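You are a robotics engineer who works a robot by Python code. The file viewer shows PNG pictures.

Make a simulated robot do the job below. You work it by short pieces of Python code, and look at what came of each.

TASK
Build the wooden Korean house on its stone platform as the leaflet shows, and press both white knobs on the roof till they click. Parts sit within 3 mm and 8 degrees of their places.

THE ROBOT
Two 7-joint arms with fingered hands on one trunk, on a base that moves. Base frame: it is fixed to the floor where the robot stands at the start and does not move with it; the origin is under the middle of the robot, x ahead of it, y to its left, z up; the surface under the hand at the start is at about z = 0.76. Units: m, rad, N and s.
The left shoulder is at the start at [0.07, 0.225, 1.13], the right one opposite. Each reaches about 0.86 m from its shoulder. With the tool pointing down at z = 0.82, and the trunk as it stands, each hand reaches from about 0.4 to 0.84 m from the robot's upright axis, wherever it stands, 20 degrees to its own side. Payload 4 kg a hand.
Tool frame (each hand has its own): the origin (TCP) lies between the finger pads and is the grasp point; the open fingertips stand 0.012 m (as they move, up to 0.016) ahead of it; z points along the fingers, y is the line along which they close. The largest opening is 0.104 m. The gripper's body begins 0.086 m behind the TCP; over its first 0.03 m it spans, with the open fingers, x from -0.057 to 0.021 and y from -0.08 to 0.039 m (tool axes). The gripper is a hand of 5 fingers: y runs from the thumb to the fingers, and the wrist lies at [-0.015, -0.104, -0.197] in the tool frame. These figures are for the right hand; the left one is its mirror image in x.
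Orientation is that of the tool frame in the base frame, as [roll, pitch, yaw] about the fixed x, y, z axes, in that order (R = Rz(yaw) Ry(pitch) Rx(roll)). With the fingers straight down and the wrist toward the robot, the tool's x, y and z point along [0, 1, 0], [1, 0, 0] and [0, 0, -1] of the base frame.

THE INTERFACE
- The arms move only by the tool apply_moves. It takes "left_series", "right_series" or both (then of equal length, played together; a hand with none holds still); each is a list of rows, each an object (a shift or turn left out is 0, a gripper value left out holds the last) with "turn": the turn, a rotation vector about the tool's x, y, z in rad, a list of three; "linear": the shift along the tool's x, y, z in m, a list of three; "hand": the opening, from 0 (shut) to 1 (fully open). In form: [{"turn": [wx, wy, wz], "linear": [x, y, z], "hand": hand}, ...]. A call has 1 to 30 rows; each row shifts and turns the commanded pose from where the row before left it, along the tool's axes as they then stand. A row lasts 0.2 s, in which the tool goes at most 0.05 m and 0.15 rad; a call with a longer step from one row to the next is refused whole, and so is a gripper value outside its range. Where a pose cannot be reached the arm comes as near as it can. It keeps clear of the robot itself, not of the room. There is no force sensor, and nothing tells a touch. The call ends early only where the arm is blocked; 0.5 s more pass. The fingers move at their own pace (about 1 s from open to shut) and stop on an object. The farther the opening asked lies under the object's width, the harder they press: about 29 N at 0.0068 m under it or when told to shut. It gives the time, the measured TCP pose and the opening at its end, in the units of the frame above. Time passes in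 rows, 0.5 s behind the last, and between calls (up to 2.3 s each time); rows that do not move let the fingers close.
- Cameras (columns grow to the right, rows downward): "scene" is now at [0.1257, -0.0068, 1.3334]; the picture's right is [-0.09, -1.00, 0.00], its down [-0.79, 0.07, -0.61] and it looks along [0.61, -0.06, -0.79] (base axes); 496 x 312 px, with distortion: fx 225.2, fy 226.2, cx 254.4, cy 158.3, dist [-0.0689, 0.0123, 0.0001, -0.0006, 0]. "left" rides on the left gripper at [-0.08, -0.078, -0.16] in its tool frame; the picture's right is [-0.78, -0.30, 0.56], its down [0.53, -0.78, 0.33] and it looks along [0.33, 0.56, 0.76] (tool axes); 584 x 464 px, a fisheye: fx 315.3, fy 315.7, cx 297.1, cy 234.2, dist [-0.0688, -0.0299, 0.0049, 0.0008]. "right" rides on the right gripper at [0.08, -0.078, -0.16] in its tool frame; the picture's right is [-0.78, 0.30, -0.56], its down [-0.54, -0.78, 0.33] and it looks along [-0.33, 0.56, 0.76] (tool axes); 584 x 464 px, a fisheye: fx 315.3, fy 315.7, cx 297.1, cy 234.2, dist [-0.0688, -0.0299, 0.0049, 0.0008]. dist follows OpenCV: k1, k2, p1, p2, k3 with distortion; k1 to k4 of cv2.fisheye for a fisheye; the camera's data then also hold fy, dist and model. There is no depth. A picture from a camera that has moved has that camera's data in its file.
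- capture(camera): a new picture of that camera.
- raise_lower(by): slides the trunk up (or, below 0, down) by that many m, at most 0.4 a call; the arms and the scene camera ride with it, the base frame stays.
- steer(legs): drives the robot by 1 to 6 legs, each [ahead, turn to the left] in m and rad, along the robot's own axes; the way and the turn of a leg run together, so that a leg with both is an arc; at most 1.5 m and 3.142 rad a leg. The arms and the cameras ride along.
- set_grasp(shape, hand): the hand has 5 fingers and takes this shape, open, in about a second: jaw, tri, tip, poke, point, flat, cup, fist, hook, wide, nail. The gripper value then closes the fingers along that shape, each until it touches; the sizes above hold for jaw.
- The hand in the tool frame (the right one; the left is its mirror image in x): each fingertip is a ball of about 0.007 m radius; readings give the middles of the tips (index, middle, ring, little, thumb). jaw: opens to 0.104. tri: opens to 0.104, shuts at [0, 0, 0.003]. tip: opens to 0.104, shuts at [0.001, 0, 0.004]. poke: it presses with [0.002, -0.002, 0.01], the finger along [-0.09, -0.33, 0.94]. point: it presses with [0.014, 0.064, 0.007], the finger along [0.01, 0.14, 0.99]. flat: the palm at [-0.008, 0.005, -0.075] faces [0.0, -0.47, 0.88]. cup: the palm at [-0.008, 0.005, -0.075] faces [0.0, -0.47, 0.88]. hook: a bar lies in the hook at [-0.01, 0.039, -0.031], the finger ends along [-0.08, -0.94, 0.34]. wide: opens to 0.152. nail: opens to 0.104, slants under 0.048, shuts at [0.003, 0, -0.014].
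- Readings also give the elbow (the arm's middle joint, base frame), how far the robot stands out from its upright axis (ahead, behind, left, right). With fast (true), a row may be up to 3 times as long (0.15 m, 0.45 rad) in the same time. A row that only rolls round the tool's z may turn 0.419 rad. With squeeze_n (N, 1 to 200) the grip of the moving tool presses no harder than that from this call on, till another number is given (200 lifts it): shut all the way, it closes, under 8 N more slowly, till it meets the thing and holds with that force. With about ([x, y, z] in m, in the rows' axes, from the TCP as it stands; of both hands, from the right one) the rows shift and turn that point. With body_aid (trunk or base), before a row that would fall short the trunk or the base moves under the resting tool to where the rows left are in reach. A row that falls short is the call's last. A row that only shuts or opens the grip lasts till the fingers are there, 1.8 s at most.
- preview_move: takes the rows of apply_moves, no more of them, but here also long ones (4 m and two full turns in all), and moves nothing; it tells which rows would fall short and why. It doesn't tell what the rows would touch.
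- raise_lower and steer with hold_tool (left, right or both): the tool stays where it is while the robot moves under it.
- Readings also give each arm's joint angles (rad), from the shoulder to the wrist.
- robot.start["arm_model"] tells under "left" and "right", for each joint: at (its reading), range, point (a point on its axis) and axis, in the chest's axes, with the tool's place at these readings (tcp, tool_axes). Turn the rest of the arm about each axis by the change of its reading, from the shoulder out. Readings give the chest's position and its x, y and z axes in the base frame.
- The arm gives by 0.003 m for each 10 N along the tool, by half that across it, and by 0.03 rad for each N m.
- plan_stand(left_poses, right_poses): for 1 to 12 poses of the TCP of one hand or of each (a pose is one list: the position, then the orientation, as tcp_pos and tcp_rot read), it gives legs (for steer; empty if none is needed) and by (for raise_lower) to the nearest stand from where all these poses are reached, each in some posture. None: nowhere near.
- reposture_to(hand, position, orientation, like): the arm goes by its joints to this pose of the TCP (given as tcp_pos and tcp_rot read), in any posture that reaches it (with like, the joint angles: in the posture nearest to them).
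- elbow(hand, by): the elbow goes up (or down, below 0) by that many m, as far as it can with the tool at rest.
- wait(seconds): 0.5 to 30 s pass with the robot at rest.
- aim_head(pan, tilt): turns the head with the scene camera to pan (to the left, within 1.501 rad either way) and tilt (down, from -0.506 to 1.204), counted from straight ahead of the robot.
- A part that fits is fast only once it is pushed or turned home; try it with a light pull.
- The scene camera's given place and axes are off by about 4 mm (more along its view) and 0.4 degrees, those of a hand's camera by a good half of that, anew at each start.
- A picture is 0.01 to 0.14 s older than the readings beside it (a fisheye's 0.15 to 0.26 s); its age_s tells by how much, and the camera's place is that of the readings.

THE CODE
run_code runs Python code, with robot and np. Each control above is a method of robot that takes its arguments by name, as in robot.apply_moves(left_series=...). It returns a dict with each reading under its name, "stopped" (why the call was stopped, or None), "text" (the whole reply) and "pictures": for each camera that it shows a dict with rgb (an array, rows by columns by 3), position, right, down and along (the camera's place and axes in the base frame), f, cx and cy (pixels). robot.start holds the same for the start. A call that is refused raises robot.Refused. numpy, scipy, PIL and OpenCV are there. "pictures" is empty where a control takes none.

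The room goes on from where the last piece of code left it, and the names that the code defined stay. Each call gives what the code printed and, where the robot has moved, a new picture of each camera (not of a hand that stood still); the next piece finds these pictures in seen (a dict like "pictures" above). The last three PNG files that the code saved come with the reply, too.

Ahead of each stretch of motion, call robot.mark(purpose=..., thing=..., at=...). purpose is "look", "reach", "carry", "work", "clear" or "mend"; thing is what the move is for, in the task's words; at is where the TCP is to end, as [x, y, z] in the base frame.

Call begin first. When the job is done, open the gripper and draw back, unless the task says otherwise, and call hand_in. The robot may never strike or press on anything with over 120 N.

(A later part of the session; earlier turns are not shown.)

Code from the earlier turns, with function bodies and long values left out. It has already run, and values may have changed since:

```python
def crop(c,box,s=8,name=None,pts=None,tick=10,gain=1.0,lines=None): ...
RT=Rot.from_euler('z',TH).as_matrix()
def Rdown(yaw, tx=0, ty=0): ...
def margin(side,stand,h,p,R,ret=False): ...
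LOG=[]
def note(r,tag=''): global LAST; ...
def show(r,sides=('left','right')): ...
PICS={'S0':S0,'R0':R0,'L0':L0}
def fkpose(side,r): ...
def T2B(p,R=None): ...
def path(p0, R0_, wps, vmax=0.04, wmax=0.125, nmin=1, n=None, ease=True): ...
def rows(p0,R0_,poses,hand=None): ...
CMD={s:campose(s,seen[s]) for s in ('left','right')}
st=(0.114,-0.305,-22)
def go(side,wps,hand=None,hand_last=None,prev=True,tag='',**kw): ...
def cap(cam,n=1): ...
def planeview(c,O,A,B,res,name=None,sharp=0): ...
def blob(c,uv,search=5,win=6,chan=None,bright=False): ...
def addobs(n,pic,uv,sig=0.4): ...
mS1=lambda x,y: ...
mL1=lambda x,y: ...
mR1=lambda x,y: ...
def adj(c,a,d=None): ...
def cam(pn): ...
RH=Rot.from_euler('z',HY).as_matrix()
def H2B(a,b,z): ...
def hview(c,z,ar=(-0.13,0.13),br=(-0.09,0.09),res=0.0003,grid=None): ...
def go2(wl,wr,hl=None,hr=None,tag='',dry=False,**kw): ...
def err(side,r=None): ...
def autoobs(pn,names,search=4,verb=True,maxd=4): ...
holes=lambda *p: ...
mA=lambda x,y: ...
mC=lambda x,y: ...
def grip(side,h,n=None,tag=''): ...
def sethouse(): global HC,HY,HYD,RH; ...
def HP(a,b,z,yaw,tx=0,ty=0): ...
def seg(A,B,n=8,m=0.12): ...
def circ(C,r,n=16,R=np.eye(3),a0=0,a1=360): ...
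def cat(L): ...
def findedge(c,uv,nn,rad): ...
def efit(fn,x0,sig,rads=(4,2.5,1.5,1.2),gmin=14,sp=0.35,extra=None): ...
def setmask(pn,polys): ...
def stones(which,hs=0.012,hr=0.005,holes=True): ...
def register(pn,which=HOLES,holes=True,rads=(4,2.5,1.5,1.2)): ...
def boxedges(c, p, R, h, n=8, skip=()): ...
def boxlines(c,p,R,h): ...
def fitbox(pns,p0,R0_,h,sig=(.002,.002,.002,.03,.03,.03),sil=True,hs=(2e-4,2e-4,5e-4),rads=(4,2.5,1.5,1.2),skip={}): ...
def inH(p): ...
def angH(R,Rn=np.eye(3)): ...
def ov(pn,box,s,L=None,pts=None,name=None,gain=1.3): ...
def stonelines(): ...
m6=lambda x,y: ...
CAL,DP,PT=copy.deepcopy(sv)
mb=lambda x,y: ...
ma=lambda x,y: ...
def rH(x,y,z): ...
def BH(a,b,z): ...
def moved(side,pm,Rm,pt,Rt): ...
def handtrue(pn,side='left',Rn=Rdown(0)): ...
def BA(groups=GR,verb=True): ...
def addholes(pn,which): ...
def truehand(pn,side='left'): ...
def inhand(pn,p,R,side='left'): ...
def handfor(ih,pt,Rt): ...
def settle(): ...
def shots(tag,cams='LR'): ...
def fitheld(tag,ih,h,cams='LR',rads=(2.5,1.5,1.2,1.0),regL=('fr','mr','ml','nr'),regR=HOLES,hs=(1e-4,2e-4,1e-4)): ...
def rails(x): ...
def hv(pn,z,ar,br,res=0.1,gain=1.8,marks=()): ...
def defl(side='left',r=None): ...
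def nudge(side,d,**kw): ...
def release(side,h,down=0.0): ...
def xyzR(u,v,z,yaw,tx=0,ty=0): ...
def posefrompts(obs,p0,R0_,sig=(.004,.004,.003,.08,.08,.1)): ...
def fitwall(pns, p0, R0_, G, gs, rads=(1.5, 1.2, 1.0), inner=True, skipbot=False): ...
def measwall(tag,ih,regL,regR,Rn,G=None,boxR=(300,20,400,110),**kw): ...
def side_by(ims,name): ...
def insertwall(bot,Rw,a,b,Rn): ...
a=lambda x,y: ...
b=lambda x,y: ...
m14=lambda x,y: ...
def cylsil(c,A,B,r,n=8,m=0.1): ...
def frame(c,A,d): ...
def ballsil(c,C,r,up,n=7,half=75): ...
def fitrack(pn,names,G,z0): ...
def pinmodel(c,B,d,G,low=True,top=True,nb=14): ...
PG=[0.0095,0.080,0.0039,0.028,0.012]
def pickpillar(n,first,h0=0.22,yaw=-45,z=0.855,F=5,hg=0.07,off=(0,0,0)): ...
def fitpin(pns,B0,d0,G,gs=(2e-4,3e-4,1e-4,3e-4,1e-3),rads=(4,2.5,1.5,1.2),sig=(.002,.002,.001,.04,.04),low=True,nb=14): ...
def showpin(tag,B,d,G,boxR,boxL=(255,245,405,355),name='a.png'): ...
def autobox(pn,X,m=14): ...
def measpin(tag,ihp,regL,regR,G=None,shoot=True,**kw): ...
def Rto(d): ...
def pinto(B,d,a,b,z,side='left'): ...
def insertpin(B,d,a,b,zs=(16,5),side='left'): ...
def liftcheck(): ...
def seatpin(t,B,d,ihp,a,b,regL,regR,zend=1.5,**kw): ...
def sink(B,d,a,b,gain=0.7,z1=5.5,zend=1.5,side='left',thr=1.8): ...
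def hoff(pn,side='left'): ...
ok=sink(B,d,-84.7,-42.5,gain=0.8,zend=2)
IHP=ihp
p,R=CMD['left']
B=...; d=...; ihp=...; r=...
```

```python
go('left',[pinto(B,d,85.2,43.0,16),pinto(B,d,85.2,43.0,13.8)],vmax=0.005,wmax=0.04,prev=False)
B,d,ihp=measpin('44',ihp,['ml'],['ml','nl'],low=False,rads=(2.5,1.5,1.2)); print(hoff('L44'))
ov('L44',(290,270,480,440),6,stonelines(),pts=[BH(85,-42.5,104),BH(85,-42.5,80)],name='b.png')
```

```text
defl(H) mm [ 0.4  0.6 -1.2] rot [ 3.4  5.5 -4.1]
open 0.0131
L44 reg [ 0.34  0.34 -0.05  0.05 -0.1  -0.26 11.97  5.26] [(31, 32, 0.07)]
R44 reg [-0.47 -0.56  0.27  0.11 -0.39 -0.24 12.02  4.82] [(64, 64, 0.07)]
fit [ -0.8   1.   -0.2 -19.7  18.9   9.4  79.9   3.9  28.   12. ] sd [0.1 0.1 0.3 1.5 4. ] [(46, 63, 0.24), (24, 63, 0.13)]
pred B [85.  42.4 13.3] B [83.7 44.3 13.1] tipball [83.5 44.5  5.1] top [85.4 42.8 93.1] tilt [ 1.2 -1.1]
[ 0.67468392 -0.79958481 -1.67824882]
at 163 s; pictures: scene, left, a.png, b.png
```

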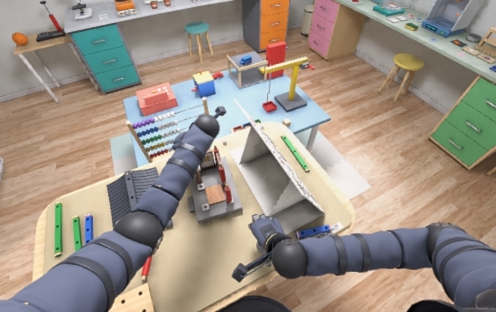

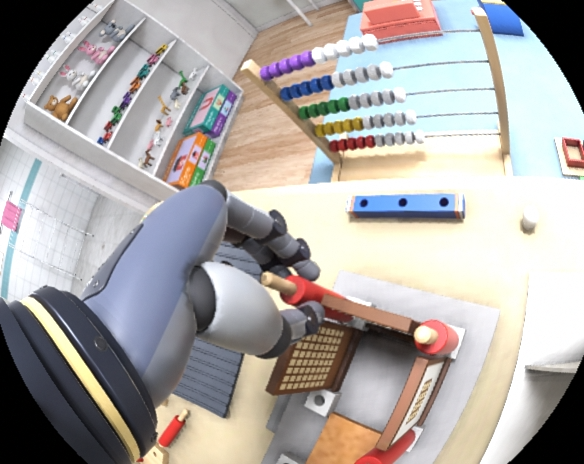

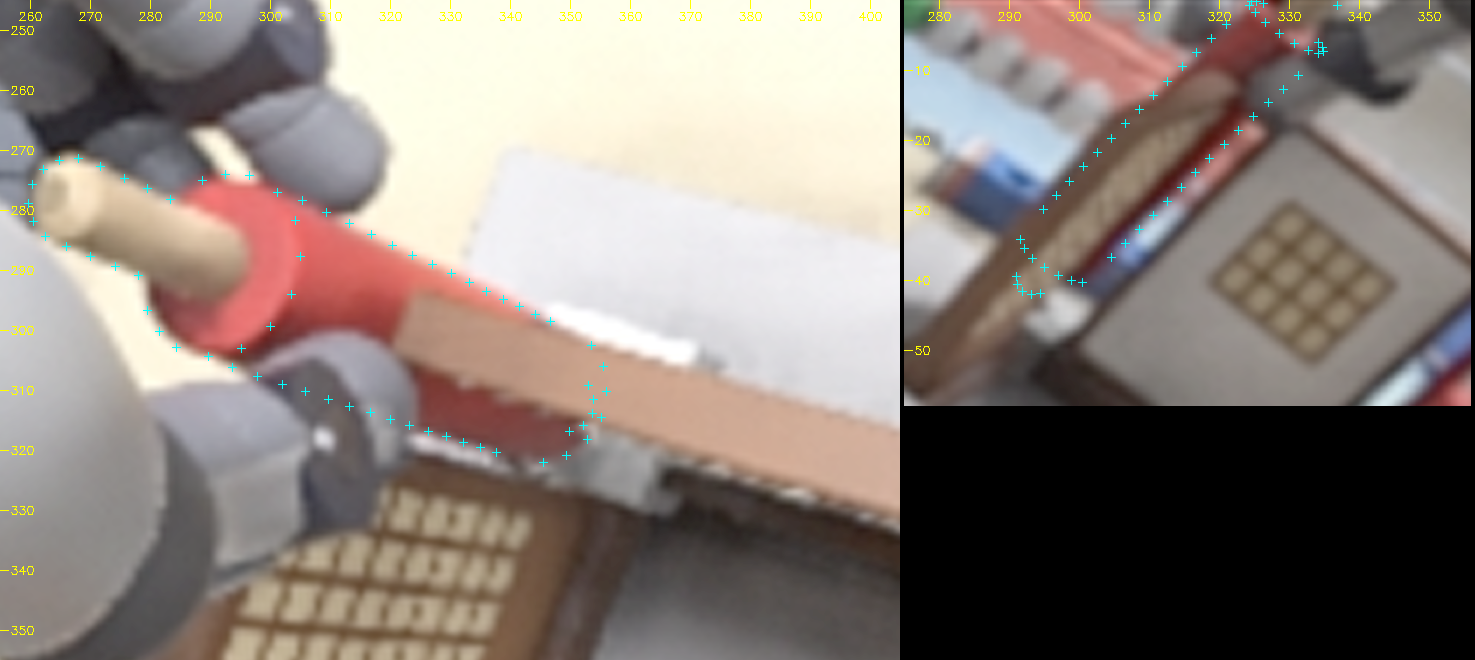

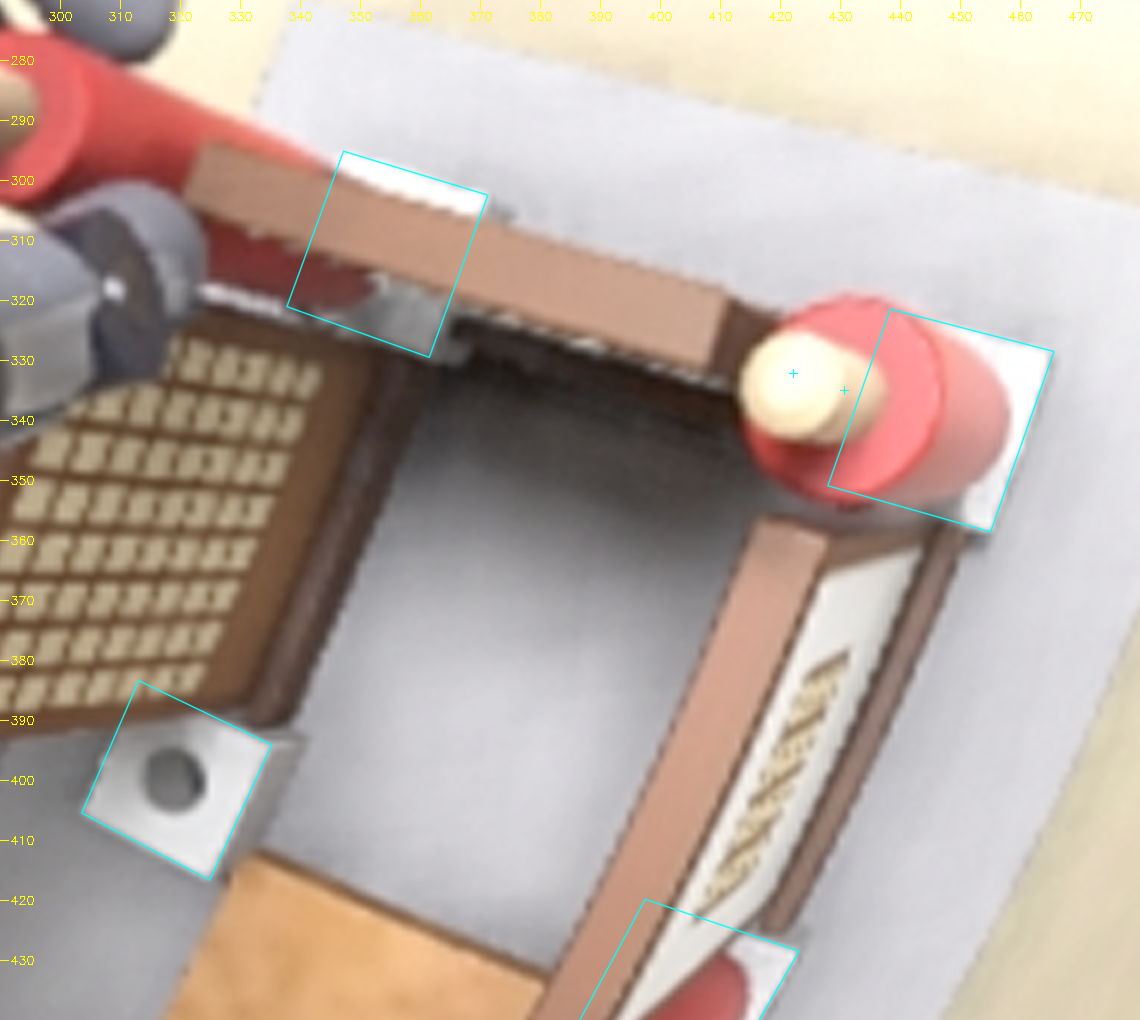

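```python
w1=pinto(B,d,85.2,42.7,15); w2=pinto(B,d,85.2,42.7,6.5)
ps=path(*CMD['left'],[w1],vmax=0.002,wmax=0.02,nmin=2)+[w1]+path(*w1,[w2],vmax=0.003)
note(robot.apply_moves(left_series=rows(*CMD['left'],ps))); CMD['left']=ps[-1]
B,d,ihp=measpin('45',ihp,['ml'],['ml','nl'],low=False,rads=(2.5,1.5,1.2)); print(hoff('L45'))
```

```text
defl(H) mm [ 0.5  0.  -0.2] rot [ 3.   0.8 -6. ]
open 0.0132
L45 reg [-1.040e+00 -1.000e-02  4.100e-01 -1.200e-01  6.000e-01  8.000e-02
  1.196e+01  5.210e+00] [(31, 32, 0.15)]
R45 reg [-0.54 -0.41  0.24  0.12 -0.26 -0.39 12.05  4.86] [(64, 64, 0.09)]
fit [-0.   0.6 -0.7  0.2 -1.3  9.4 79.8  4.  28.1 12. ] sd [0.1 0.1 0.3 1.8 3.9] [(44, 63, 0.2), (30, 63, 0.21)]
pred B [85.7 41.9  7.9] B [85.8 42.4  7.2] tipball [85.8 42.4 -0.8] top [85.5 42.7 87.2] tilt [-0.2  0.2]
[ 0.92844018 -1.50802124 -0.27415948]
at 165 s; pictures: scene, left, a.png
```

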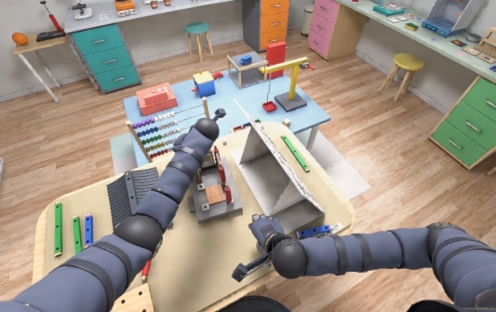

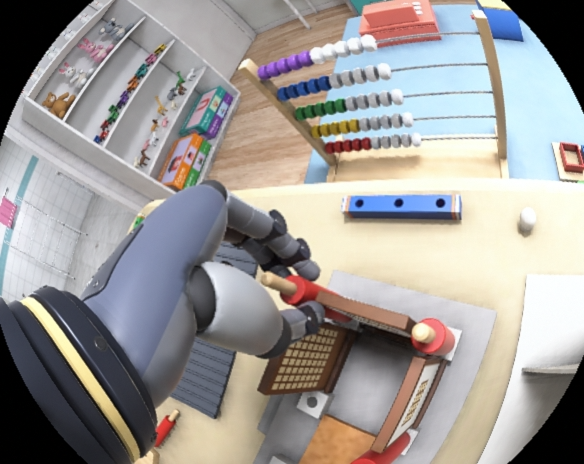

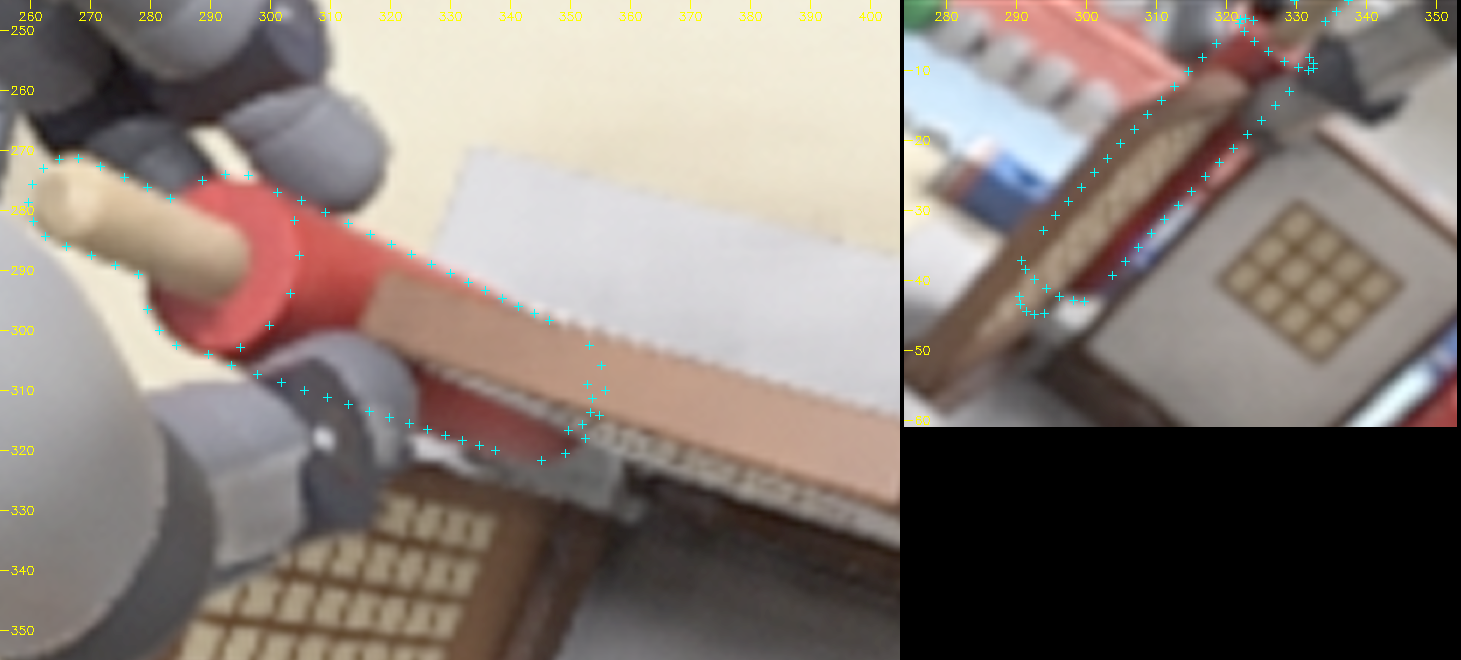

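```python
robot.mark(purpose='clear',thing='red pillar',at=list(H2B(0.085,0.0425,0.94)))
release('left',0.26,0.002)
p,R=CMD['left']
r=pickpillar('p_nm',[(p+[0,0,0.06],R),xyzR(0.62,-0.22,0.97,-40)],h0=0.26,yaw=-110,off=(0,-0.001,0))
robot.mark(purpose='carry',thing='red pillar',at=list(H2B(0,0.0425,0.885)))
if r and liftcheck():
    wp=[xyzR(0.44,-0.10,0.925,-110),xyzR(0.56,-0.27,0.935,-109),HP(-0.035,0.05,0.925,-100),HP(-0.002,0.0435,0.912,-100),HP(-0.002,0.0435,0.898,-100)]
    r=go('left',wp,vmax=0.033)
    B,d,ihp=measpin('46',IHP,['nl'],['ml','nl']); print(hoff('L46'))
    ov('R46',(200,0,400,160),6,stonelines(),name='b.png')
```

```text
defl(H) mm [-0.1  0.7  0.1] rot [ 1.9  1.7 -0.5]
open 0.0154 [[-0.0098, 0.0144, 0.0042], [0.0091, 0.0132, 0.003], [0.0246, -0.0072, -0.0614], [0.037, -0.008, -0.0666], [0.0004, -0.0143, 0.0023]]
lifted 0.0152 [[-0.0098, 0.0144, 0.0042], [0.0091, 0.0132, 0.003]] [0.0004, -0.0143, 0.0023]
defl(H) mm [0.  1.  0.2] rot [ 0.9  1.9 -5.5]
open 0.0136
L46 reg [ 1.27  1.48 -0.62  0.69 -0.56  0.1  12.04  5.27] [(32, 32, 0.09)]
R46 reg [-0.52 -0.42  0.25  0.05 -0.39 -0.91 12.17  4.9 ] [(60, 64, 0.07)]
fit [ -0.9  -0.4  -1.4  17.1 -26.6   9.2  79.7   3.9  27.8  13.6] sd [0.1 0.1 0.2 1.5 2.7] [(50, 63, 0.23), (48, 68, 0.24)]
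pred B [-3.4 44.7 18.7] B [-5.5 45.  17.2] tipball [-5.7 45.2  9.2] top [-3.5 43.3 97.2] tilt [ 1.4 -1.2]
[-0.86759376  1.87071414 -0.79639917]
at 179 s; pictures: scene, left, a.png, b.png
```

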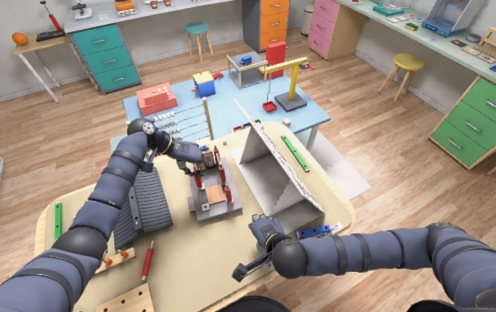

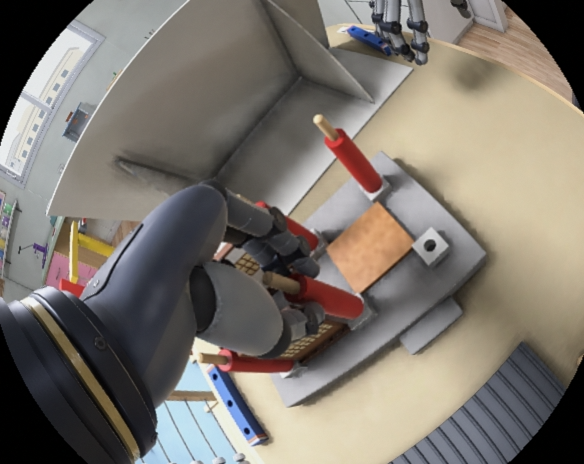

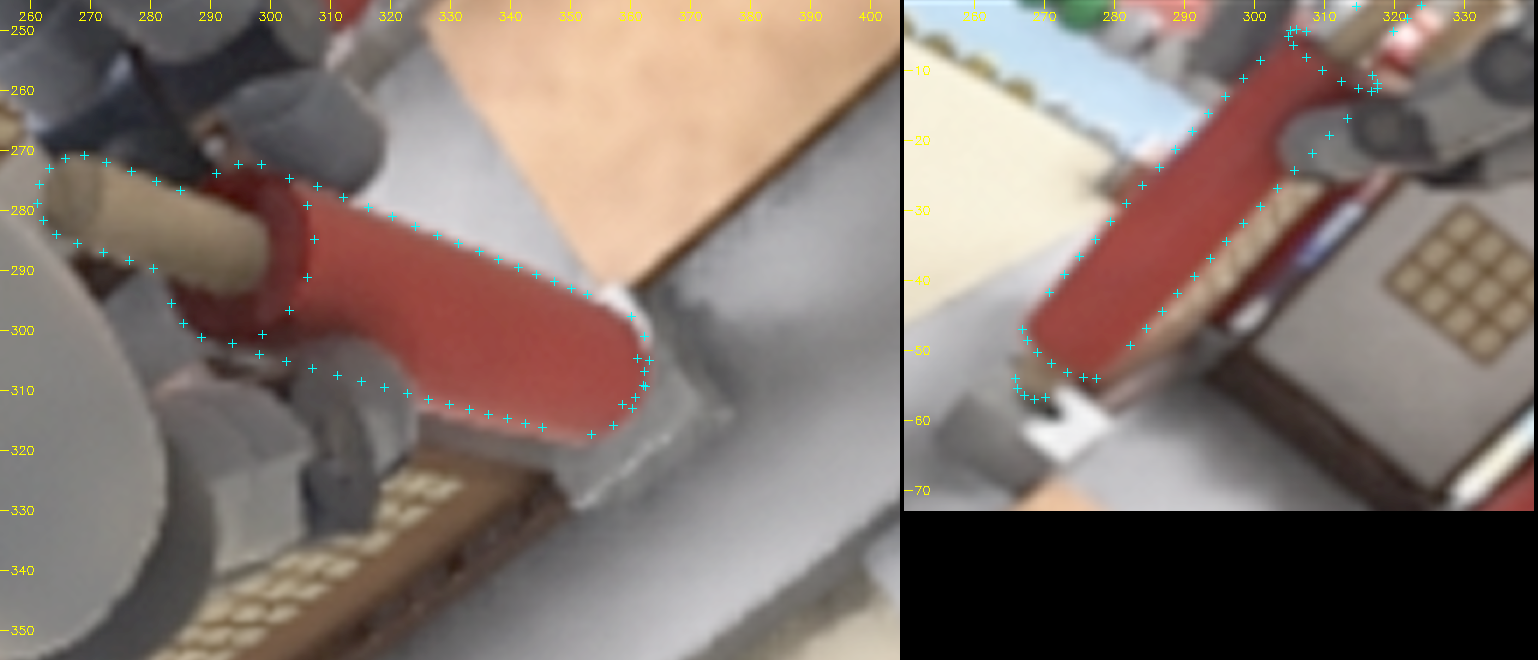

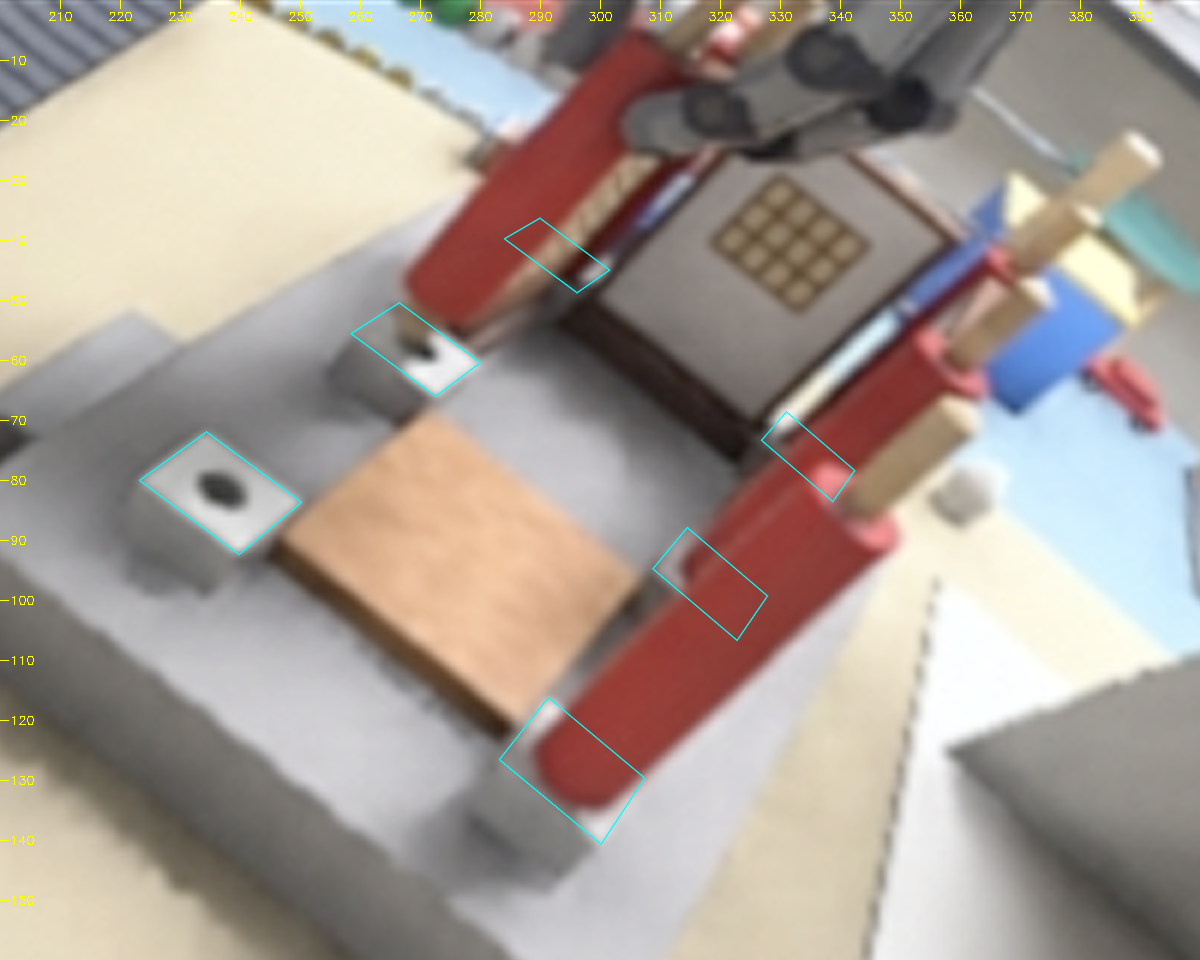

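```python
robot.mark(purpose='carry',thing='front pillar',at=list(map(float,H2B(0,0.0425,0.07))))
r=go('left',[pinto(B,d,0,42.7,16),pinto(B,d,0,42.7,13.8)],vmax=0.005,wmax=0.04,prev=False)
B,d,ihp=measpin('47',ihp,['nl'],['ml','nl'],rads=(2.5,1.5,1.2))
print(B,d)
```

```text
defl(H) mm [0.  1.1 0.4] rot [ 3.  -1.9 -6.7]
open 0.0136
L47 reg [ 0.33 -0.63  0.15 -0.34 -0.11 -0.02 12.11  5.29] [(32, 32, 0.08)]
R47 reg [-0.68 -0.63  0.29  0.06 -0.54 -0.41 12.14  4.96] [(60, 64, 0.08)]
fit [-0.  -0.1 -0.3  1.3 -5.   9.1 79.8  4.  27.8 12.5] sd [0.1 0.1 0.2 1.5 2.7] [(51, 63, 0.24), (50, 68, 0.18)]
pred B [-0.6 42.3 14.3] B [-0.8 42.4 14. ] tipball [-0.8 42.5  6. ] top [-0.7 41.9 94. ] tilt [ 0.1 -0.4]
[ 0.78754243 -0.11436033  0.82230038] [ 0.0025028  -0.00591969  0.99997935]
at 180 s; pictures: scene, left, a.png
```

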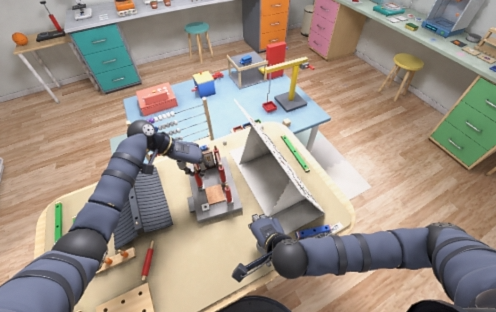

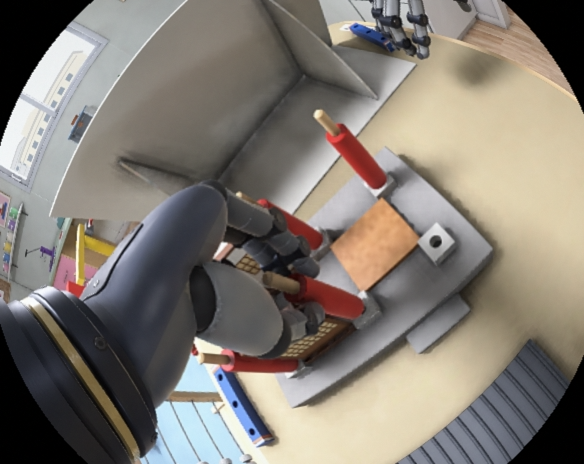

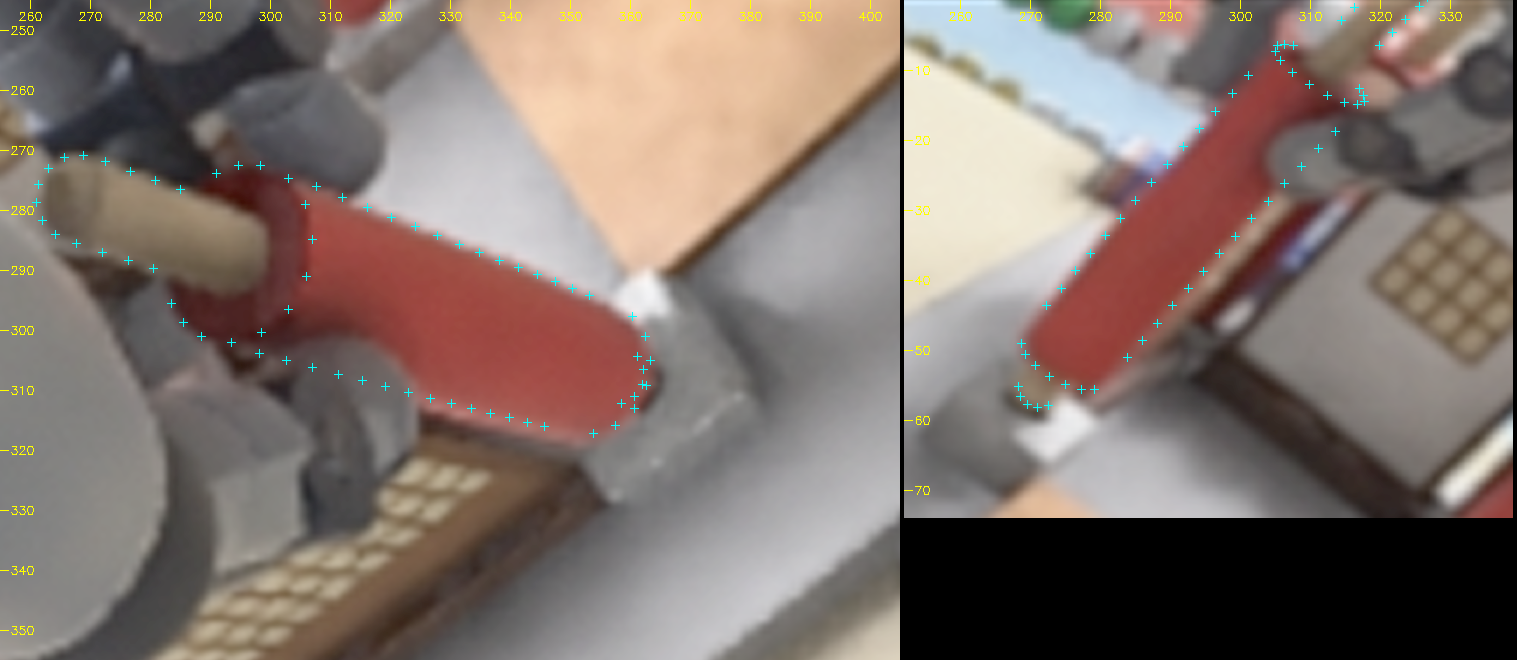

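```python
sink(B,d,0,42.5)
B,d,ihp2=measpin('48',ihp,['nl'],['nl'],rads=(2.5,1.5,1.2))
```

```text
defl(H) mm [-0.2  0.1  0.8] rot [ 4.5  0.9 -2.6]
defl(H) mm [-0.2  0.8 -0.1] rot [ 3.4  0.1 -5.7]
defl(H) mm [-0.8  1.1 -0.6] rot [ 3.4  0.1 -5.7]
open 0.0133
L48 reg [ 0.64  0.6  -0.32  0.24 -0.27  0.07 12.01  5.32] [(32, 32, 0.07)]
R48 reg [ 0.06 -0.26 -0.12 -0.06  0.1  -0.19 12.14  4.92] [(32, 32, 0.05)]
fit [-0.8  0.2  0.3  1.8 -3.6  9.1 79.7  4.  27.5 12.3] sd [0.1 0.1 0.3 1.4 2.6] [(49, 63, 0.23), (59, 68, 0.24)]
pred B [-0.4 41.7  0.2] B [-1.4 42.1  0.5] tipball [-1.4 42.2 -7.5] top [-0.9 41.5 80.5] tilt [ 0.3 -0.5]
at 183 s; pictures: scene, left, a.png
```

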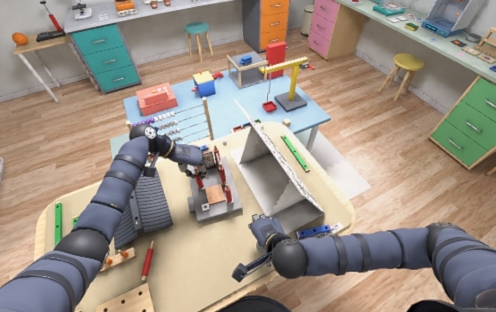

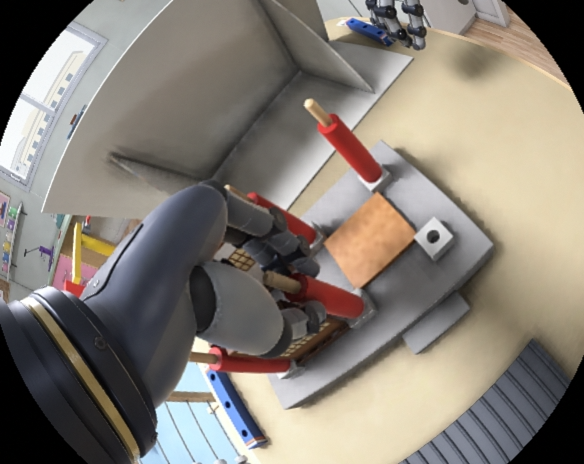

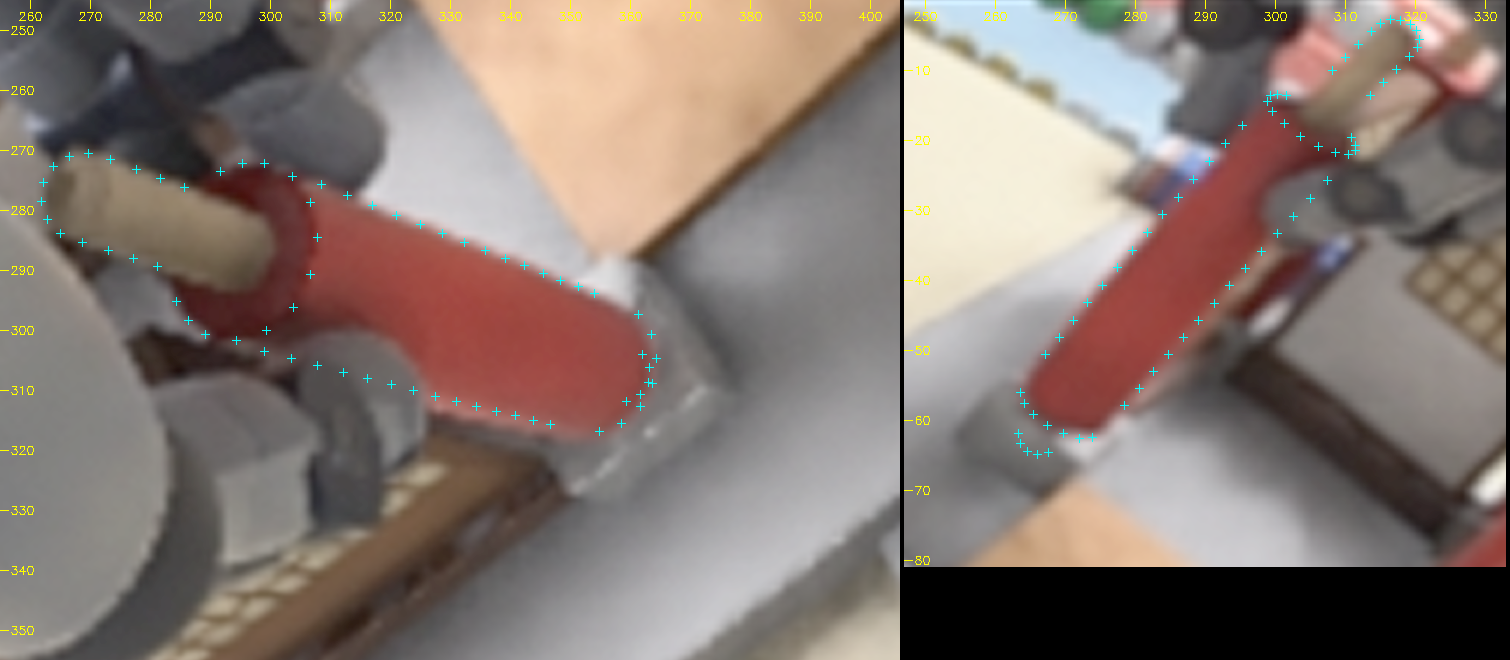

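```python
print(LAST['text'])
print({k:np.round(RT.T@v,4).tolist() for k,v in PT.items()})
print(list(PICS.keys()))
for s in ('left','right'):
    print(s,[ (np.round(j['range'],2).tolist()) for j in robot.start['arm_model'][s]['joints']] if 'joints' in robot.start['arm_model'][s] else robot.start['arm_model'][s])
```

```text
time: 182.7
left_tcp_pos: [0.7894, -0.1122, 0.8815]
left_tcp_rot: [3.128, -0.028, 0.025]
left_opening: 0.0133
left_shape: tri
left_fingertips: [[-0.0098, 0.0144, 0.0042], [0.0085, 0.0134, 0.003], [0.0248, -0.0046, -0.0628], [0.0366, -0.0078, -0.0682], [-0.0012, -0.0139, 0.0023]]
left_joint angles: [0.628, 0.304, -0.426, 1.131, 1.112, -1.431, -1.323]
left_elbow: [0.4936, 0.0615, 1.0749]
right_tcp_pos: [0.547, -0.2984, 0.8589]
right_tcp_rot: [-3.139, 0.004, 1.847]
right_opening: 0.1039
right_shape: jaw
right_fingertips: [[0.0061, 0.0588, 0.0034], [-0.0113, 0.0588, 0.0035], [-0.0287, 0.0588, 0.0004], [-0.043, 0.0574, -0.0194], [0.0, -0.0587, 0.0024]]
right_joint angles: [0.552, 0.614, -1.557, 2.149, -0.061, -1.358, 1.318]
right_elbow: [0.4247, -0.6496, 1.0787]
trunk travel left (down, up): [-0.816, 0.124]
robot x, y, heading: [0.2128, -0.2423, -0.026]
stands out: [0.633, 0.27, 0.387, 0.461]
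chest position: [0.2153, -0.2452, 1.3213]
chest axes: [[0.9997, -0.0236, -0.0002], [0.0236, 0.9997, 0.0], [0.0002, 0.0, 1.0]]
head pan, tilt: [-0.091, 0.909]
{'h_nr': [0.6006, -0.4551, 0.8083], 'h_nl': [0.6137, -0.3711, 0.8083], 'h_mr': [0.6846, -0.4681, 0.8084], 'h_ml': [0.6977, -0.3842, 0.8083], 'h_fr': [0.7686, -0.4812, 0.8083], 'h_fl': [0.7817, -0.3972, 0.8083], 'r_n': [0.6683, -0.1522, 0.8263], 'r_m': [0.7537, -0.1525, 0.8263], 'r_f': [0.8389, -0.1528, 0.8263], 'g1_n': [0.6133, 0.0573, 0.7803], 'g1_m': [0.6987, 0.0607, 0.7803], 'g1_f': [0.7838, 0.0641, 0.7803], 'g2_n': [0.7056, 0.1239, 0.7803], 'g2_m': [0.7909, 0.125, 0.7803], 'g2_f': [0.8765, 0.1261, 0.7803], 'b1_m': [0.7251, 0.0215, 0.7861], 'b1_n': [0.6825, 0.0238, 0.7861], 'b1_f': [0.7676, 0.019, 0.7861], 'b2_m': [0.8944, -0.4184, 0.7861], 'b3_m': [0.3773, -0.6661, 0.786], 'b3_l': [0.3887, -0.6251, 0.786], 'b3_r': [0.3662, -0.707, 0.7861], 'g3_n': [0.6132, -0.7947, 0.7803], 'g3_m': [0.698, -0.799, 0.7803], 'g3_f': [0.7828, -0.8032, 0.7803], 'b2_l': [0.8945, -0.3759, 0.786], 'b2_r': [0.8941, -0.4607, 0.7861], 'p_fr': [0.4535, -0.1065, 0.8863], 'p_fm': [0.4535, -0.0564, 0.8863], 'p_fl': [0.4532, -0.0059, 0.8864], 'p_nr': [0.4035, -0.1063, 0.8864], 'p_nm': [0.4034, -0.0564, 0.8863], 'p_nl': [0.4034, -0.0063, 0.8864], 'k_r': [0.584, -0.0861, 0.8269], 'k_m': [0.5839, -0.0365, 0.8267], 'k_l': [0.5839, 0.0136, 0.8267], 'rack_nl': [0.383, 0.0187, 0.7807], 'rack_fl': [0.4727, 0.0191, 0.7814], 'rack_nr': [0.3828, -0.1311, 0.7813], 'w1_l': [0.5481, 0.1227, 0.8595], 'w1_r': [0.548, 0.0651, 0.8595], 'd_l': [0.4781, 0.1233, 0.8593], 'd_r': [0.4776, 0.065, 0.8597], 'w2_l': [0.4079, 0.1227, 0.8595], 'w2_r': [0.4079, 0.0621, 0.8596], 'kn1': [0.883, -0.5523, 0.7779], 'rp_n': [0.6473, -0.1521, 0.8312], 'rp_f': [0.8604, -0.1529, 0.8312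], 'kn2': [0.8904, -0.7414, 0.7783]}
['S0', 'R0', 'L0', 'S1', 'R1', 'L1', 'S2', 'R2', 'L2', 'S3', 'R3', 'L3', 'L4', 'L5', 'L6', 'R6', 'L7', 'R7', 'L8', 'R8', 'L9', 'R9', 'L10', 'R10', 'L11', 'R11', 'L12', 'R12', 'L13', 'R13', 'L14', 'R14', 'L15', 'R15', 'L16', 'R16', 'L17', 'R17', 'L18', 'R18', 'L19', 'R19', 'L20', 'L21', 'R21', 'L22', 'R22', 'L23', 'R23', 'L24', 'R24', 'L25', 'R25', 'L26', 'R26', 'L27', 'R27', 'L28', 'R28', 'L29', 'L30', 'R30', 'S30', 'L31', 'L32', 'L33', 'R33', 'L34', 'R34', 'L35', 'R35', 'L36', 'R36', 'L37', 'R37', 'L38', 'R38', 'L39', 'R39', 'L40', 'R40', 'L41', 'R41', 'L42', 'R42', 'L43', 'R43', 'L44', 'R44', 'L45', 'R45', 'L46', 'R46', 'L47', 'R47', 'L48', 'R48']
left {'at': [0.88122, 0.87109, -0.28274, 2.28411, 1.03515, -2.00695, 0.77859], 'range': [[-1.15192, 2.96706], [-0.40143, 2.56563], [-2.56563, 2.56563], [0.03491, 2.51327], [-2.86234, 2.86234], [-2.00713, 2.00713], [-3.00197, 3.00197]], 'point': [[0.0698, 0.155, 0.0001], [0.0698, 0.225, 0.0001], [0.119, 0.3007, -0.0405], [0.2493, 0.4738, -0.123], [0.2929, 0.4199, -0.0493], [0.348, 0.2857, 0.1037], [0.381, 0.2857, 0.0598]], 'axis': [[0.0, -1.0, 0.0], [0.6361, 0.0, 0.7716], [-0.4969, -0.7651, 0.4096], [0.3894, -0.6184, -0.6826], [-0.2612, 0.6365, -0.7257], [-0.5609, -0.7119, -0.4226], [-0.6017, 0.0, 0.7987]], 'slides': [False, False, False, False, False, False, False], 'tcp': [0.4524, 0.2707, -0.0936], 'tool_axes': [[-0.0001, 1.0, 0.0], [1.0, 0.0001, -0.0001], [-0.0001, 0.0, -1.0]]}
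right {'at': [1.34547, 0.82781, -0.89518, 2.21971, 1.10008, -1.85895, 1.12644], 'range': [[-1.15192, 2.96706], [-0.40143, 2.56563], [-2.56563, 2.56563], [0.03491, 2.51327], [-2.86234, 2.86234], [-2.00713, 2.00713], [-3.00197, 3.00197]], 'point': [[0.0698, -0.155, 0.0001], [0.0698, -0.225, 0.0001], [0.1351, -0.2979, -0.0149], [0.3014, -0.4575, -0.0402], [0.3362, -0.377, 0.0103], [0.3697, -0.1945, 0.1104], [0.4028, -0.1946, 0.0665]], 'axis': [[0.0, -1.0, 0.0], [-0.2233, 0.0, -0.9747], [0.6594, -0.7365, -0.1511], [-0.2747, -0.4231, 0.8634], [0.1591, 0.8656, 0.4748], [0.7206, -0.4305, 0.5435], [0.6018, -0.0009, -0.7986]], 'slides': [False, False, False, False, False, False, False], 'tcp': [0.4741, -0.1797, -0.0868], 'tool_axes': [[0.001, 1.0, -0.0004], [1.0, -0.001, 0.0], [0.0, -0.0004, -1.0]]}
at 183 s; pictures: none, as the robot has not moved
```

```python
for t,r in LOG[-60:]:
    if r['left_shape']=='tri' and r['left_opening']>0.02: print(r['left_opening'],r['left_fingertips'][0],r['left_fingertips'][1],r['left_fingertips'][4])
def Rhor(phi,pitch=0): # left hand, -x up, z heading phi
    z=np.array([np.cos(np.radians(phi)),np.sin(np.radians(phi)),0]);x=np.array([0,0,-1.]);return np.c_[x,np.cross(z,x),z]
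for h in (1.321,1.2):
    for ty in (0,10):
        r=margin('left',st,h,[0.55,-0.15,0.78],Rdown(63.7,0,ty),True); print(h,'pick',ty,r if r==-1 else [np.round(k,2) for k in r])
    for phi in (-30,-50,-70,-90):
        r=margin('left',st,h,[0.6137,-0.3711,0.868],Rhor(phi),True); print(h,'place',phi,r if r==-1 else [np.round(k,2) for k in r])
for yaw in (-109,-70,-30,0,30,63.7):
    r=margin('left',st,1.321,[0.58,-0.2,0.9],Rdown(yaw),True); print(yaw,r if r==-1 else [np.round(k,2) for k in r])
side_by([ov('L32',(0,0,584,464),1),ov('L31',(0,0,584,464),1)],'a.png')
```

```text
0.0228 [-0.0089, 0.0195, 0.0043] [0.0072, 0.0195, 0.0035] [0.0001, -0.02, 0.0034]
0.0324 [-0.0075, 0.0247, 0.0046] [0.0089, 0.0237, 0.0043] [-0.0002, -0.0249, 0.003]
0.0324 [-0.0081, 0.0237, 0.0039] [0.0089, 0.0242, 0.0041] [0.0004, -0.0253, 0.0028]
0.0263 [-0.0093, 0.0197, 0.0041] [0.0086, 0.0204, 0.0041] [0.0004, -0.021, 0.0034]
0.0265 [-0.0093, 0.0197, 0.0041] [0.0086, 0.0204, 0.0041] [0.0004, -0.021, 0.0034]
0.0327 [-0.0092, 0.0242, 0.0037] [0.009, 0.0231, 0.0043] [-0.0003, -0.0253, 0.0023]
0.0251 [-0.009, 0.02, 0.0048] [0.0089, 0.0205, 0.0044] [-0.0001, -0.0215, 0.0032]
0.031 [-0.0084, 0.0236, 0.0042] [0.0088, 0.023, 0.004] [-0.0003, -0.0244, 0.0031]
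0.025 [-0.0095, 0.0202, 0.0043] [0.0079, 0.02, 0.0027] [0.0003, -0.0211, 0.0025]
0.0317 [-0.009, 0.0239, 0.0042] [0.0081, 0.024, 0.0042] [0.0001, -0.0246, 0.0032]
0.0277 [-0.0094, 0.0218, 0.0045] [0.0089, 0.0208, 0.004] [0.0001, -0.0209, 0.0036]
0.033 [-0.0088, 0.0236, 0.0031] [0.0088, 0.0232, 0.0034] [-0.0004, -0.025, 0.0027]
1.321 pick 0 [np.float64(0.41), array([-0.23,  0.05, -0.11,  1.81, -0.62, -1.6 ,  1.6 ]), array([ 0.22, -0.09,  1.  ]), array([ 0.49, -0.24,  0.98])]
1.321 pick 10 [np.float64(0.31), array([ 0.81,  0.77, -1.72,  1.71,  0.7 , -1.69,  2.67]), array([0.51, 0.01, 1.14]), array([ 0.52, -0.25,  0.98])]
1.321 place -30 [np.float64(0.33), array([ 0.25,  0.26, -1.29,  1.26, -1.19, -1.63, -2.68]), array([ 0.37, -0.1 ,  1.01]), array([ 0.39, -0.36,  0.85])]
1.321 place -50 [np.float64(0.49), array([-0.21,  0.11, -0.47,  1.39, -2.06, -0.74, -2.51]), array([ 0.23, -0.08,  1.  ]), array([ 0.41, -0.29,  0.85])]
1.321 place -70 [np.float64(0.75), array([-0.06,  0.45, -0.74,  1.41, -2.02, -0.66, -2.25]), array([0.31, 0.  , 1.02]), array([ 0.45, -0.22,  0.85])]
1.321 place -90 [np.float64(0.96), array([ 0.48,  0.72, -1.56,  1.31, -1.84, -0.9 , -1.94]), array([0.45, 0.02, 1.09]), array([ 0.51, -0.17,  0.85])]
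1.2 pick 0 [np.float64(0.2), array([-0.18, -0.12, -0.  ,  2.16, -0.78, -1.81,  1.21]), array([ 0.21, -0.14,  0.87]), array([ 0.49, -0.24,  0.98])]
1.2 pick 10 [np.float64(0.19), array([ 1.19,  0.89, -1.91,  2.06,  0.97, -1.82,  2.77]), array([0.54, 0.03, 1.11]), array([ 0.52, -0.25,  0.98])]
1.2 place -30 [np.float64(0.07), array([ 0.51,  0.43, -1.53,  1.75, -0.96, -1.91, -2.93]), array([ 0.45, -0.07,  0.93]), array([ 0.39, -0.36,  0.85])]
1.2 place -50 [np.float64(0.28), array([ 0.76,  0.63, -1.88,  1.88, -0.89, -1.73, -2.72]), array([ 0.5 , -0.03,  0.99]), array([ 0.41, -0.29,  0.85])]
1.2 place -70 [np.float64(0.48), array([ 0.91,  0.79, -2.04,  1.9 , -1.04, -1.38, -2.52]), array([0.52, 0.01, 1.04]), array([ 0.45, -0.22,  0.85])]
1.2 place -90 [np.float64(0.71), array([-0.23,  0.38, -0.19,  1.8 ,  2.14, -0.29, -0.27]), array([0.26, 0.01, 0.9 ]), array([ 0.51, -0.17,  0.85])]
-109 [np.float64(0.71), array([ 0.13,  0.95, -0.4 ,  1.8 ,  1.52, -1.24, -1.22]), array([0.4 , 0.11, 1.13]), array([ 0.63, -0.11,  1.1 ])]
-70 [np.float64(0.48), array([-0.18,  0.36,  0.21,  2.03,  0.88, -1.46, -0.81]), array([0.28, 0.  , 1.01]), array([ 0.56, -0.1 ,  1.1 ])]
-30 [np.float64(0.3), array([-0.23, -0.08,  0.33,  2.21,  0.28, -1.39, -0.45]), array([ 0.2 , -0.12,  1.  ]), array([ 0.5 , -0.13,  1.1 ])]
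0 [np.float64(0.27), array([-0.28, -0.07,  0.12,  2.24, -0.18, -1.33,  0.23]), array([ 0.19, -0.11,  1.  ]), array([ 0.48, -0.18,  1.1 ])]
30 [np.float64(0.34), array([-0.2 , -0.03, -0.07,  2.17, -0.56, -1.56,  0.85]), array([ 0.22, -0.12,  0.99]), array([ 0.48, -0.24,  1.1 ])]
63.7 [np.float64(0.17), array([-0.04, -0.17, -0.06,  2.  , -0.85, -1.83,  1.26]), array([ 0.25, -0.18,  1.  ]), array([ 0.52, -0.29,  1.1 ])]
at 183 s; pictures: a.png
```

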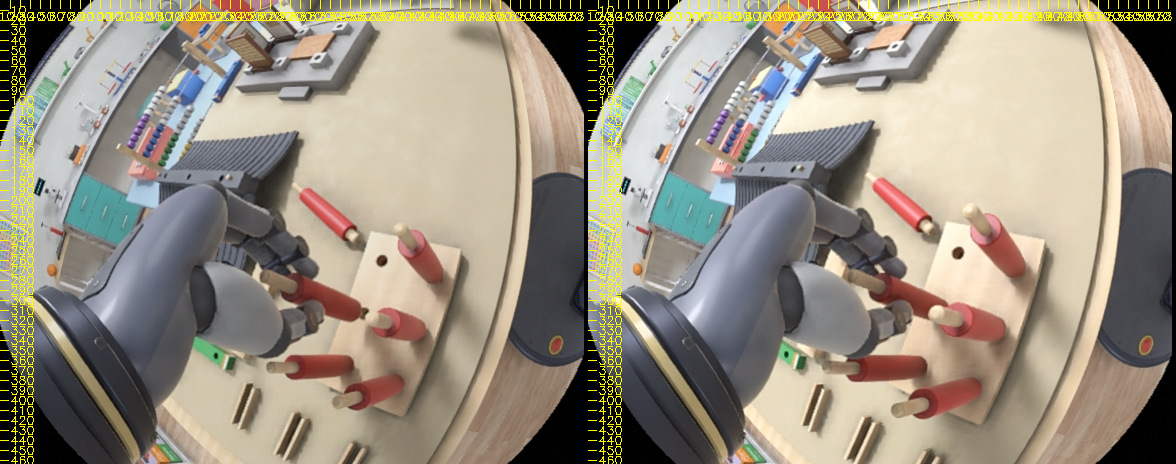

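```python
B0=np.array([0.510,0.059,0.777]); d0=np.array([0.08,-0.008,0]); d0/=np.linalg.norm(d0)
Bl,dl,g=fitpin(['L31','L32'],B0,d0,PG,sig=(.003,.003,.0005,.05,.05),low=False)
print(RT.T@Bl,RT.T@dl,np.degrees(np.arctan2(*(RT.T@dl)[[1,0]])))
side_by([crop(cam(p),autobox(p,[Bl-dl*0.02,Bl+dl*0.115]),7,pts=cat(pinmodel(cam(p),Bl,dl,g))[0]) for p in ('L31','L32')],'a.png')
yawp=np.degrees(np.arctan2(*(RT.T@dl)[[1,0]]))+90
pg=Bl+dl*0.058; pg[2]=0.780
p,R=CMD['left']
for phi in (-30,-50,-70,-90):
    wp=[(p+[0,0,0.07],R),xyzR(0.62,-0.25,0.95,-45),xyzR(0.56,-0.17,0.9,20),(pg+[0,0,0.06],RT@Rdown(yawp)),(pg,RT@Rdown(yawp)),(pg+[0,0,0.1],RT@Rdown(yawp)),(BH(-85,42.5,100),RT@Rhor(phi)),(BH(-85,42.5,58),RT@Rhor(phi))]
    pv=robot.preview_move(left_series=rows(p,R,wp)); print(phi,pv['text'])
```

```text
fit [  1.2  -2.   -0.1   8.9 -16.6   9.4  79.9   3.8  28.2  12. ] sd [0.4 0.1 0.5 2.1 4.9] [(57, 63, 0.3), (55, 63, 0.53)]
[ 0.49839134 -0.12688089  0.77755074] [ 0.90052884 -0.43449537 -0.01617358] -25.756803545797652
-30 left hand would fall short: row 7, 8 (row 7: joint 7 at its end (1 is at the shoulder); short by 0.035 m and 0.244 rad; another posture of the arm reaches the last pose; with body_aid the robot looks for a place from which the rows are in reach)
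left fingertips at the last pose, as now bent (base frame): [[0.711, -0.118, 0.874], [0.71, -0.119, 0.856], [0.642, -0.125, 0.84], [0.636, -0.126, 0.828], [0.705, -0.145, 0.866]]
-50 left hand would fall short: row 7, 8 (row 7: joint 7 at its end (1 is at the shoulder); short by 0.034 m and 0.227 rad; another posture of the arm reaches the last pose; with body_aid the robot looks for a place from which the rows are in reach)
left fingertips at the last pose, as now bent (base frame): [[0.715, -0.12, 0.874], [0.714, -0.121, 0.856], [0.648, -0.105, 0.84], [0.642, -0.103, 0.828], [0.7, -0.144, 0.866]]
-70 every row is in reach
left fingertips at the last pose, as now bent (base frame): [[0.718, -0.125, 0.874], [0.717, -0.125, 0.856], [0.66, -0.087, 0.84], [0.655, -0.084, 0.828], [0.696, -0.142, 0.866]]
-90 every row is in reach
left fingertips at the last pose, as now bent (base frame): [[0.719, -0.13, 0.874], [0.718, -0.13, 0.856], [0.678, -0.074, 0.84], [0.674, -0.069, 0.828], [0.692, -0.138, 0.866]]
at 183 s; pictures: scene, a.png
```

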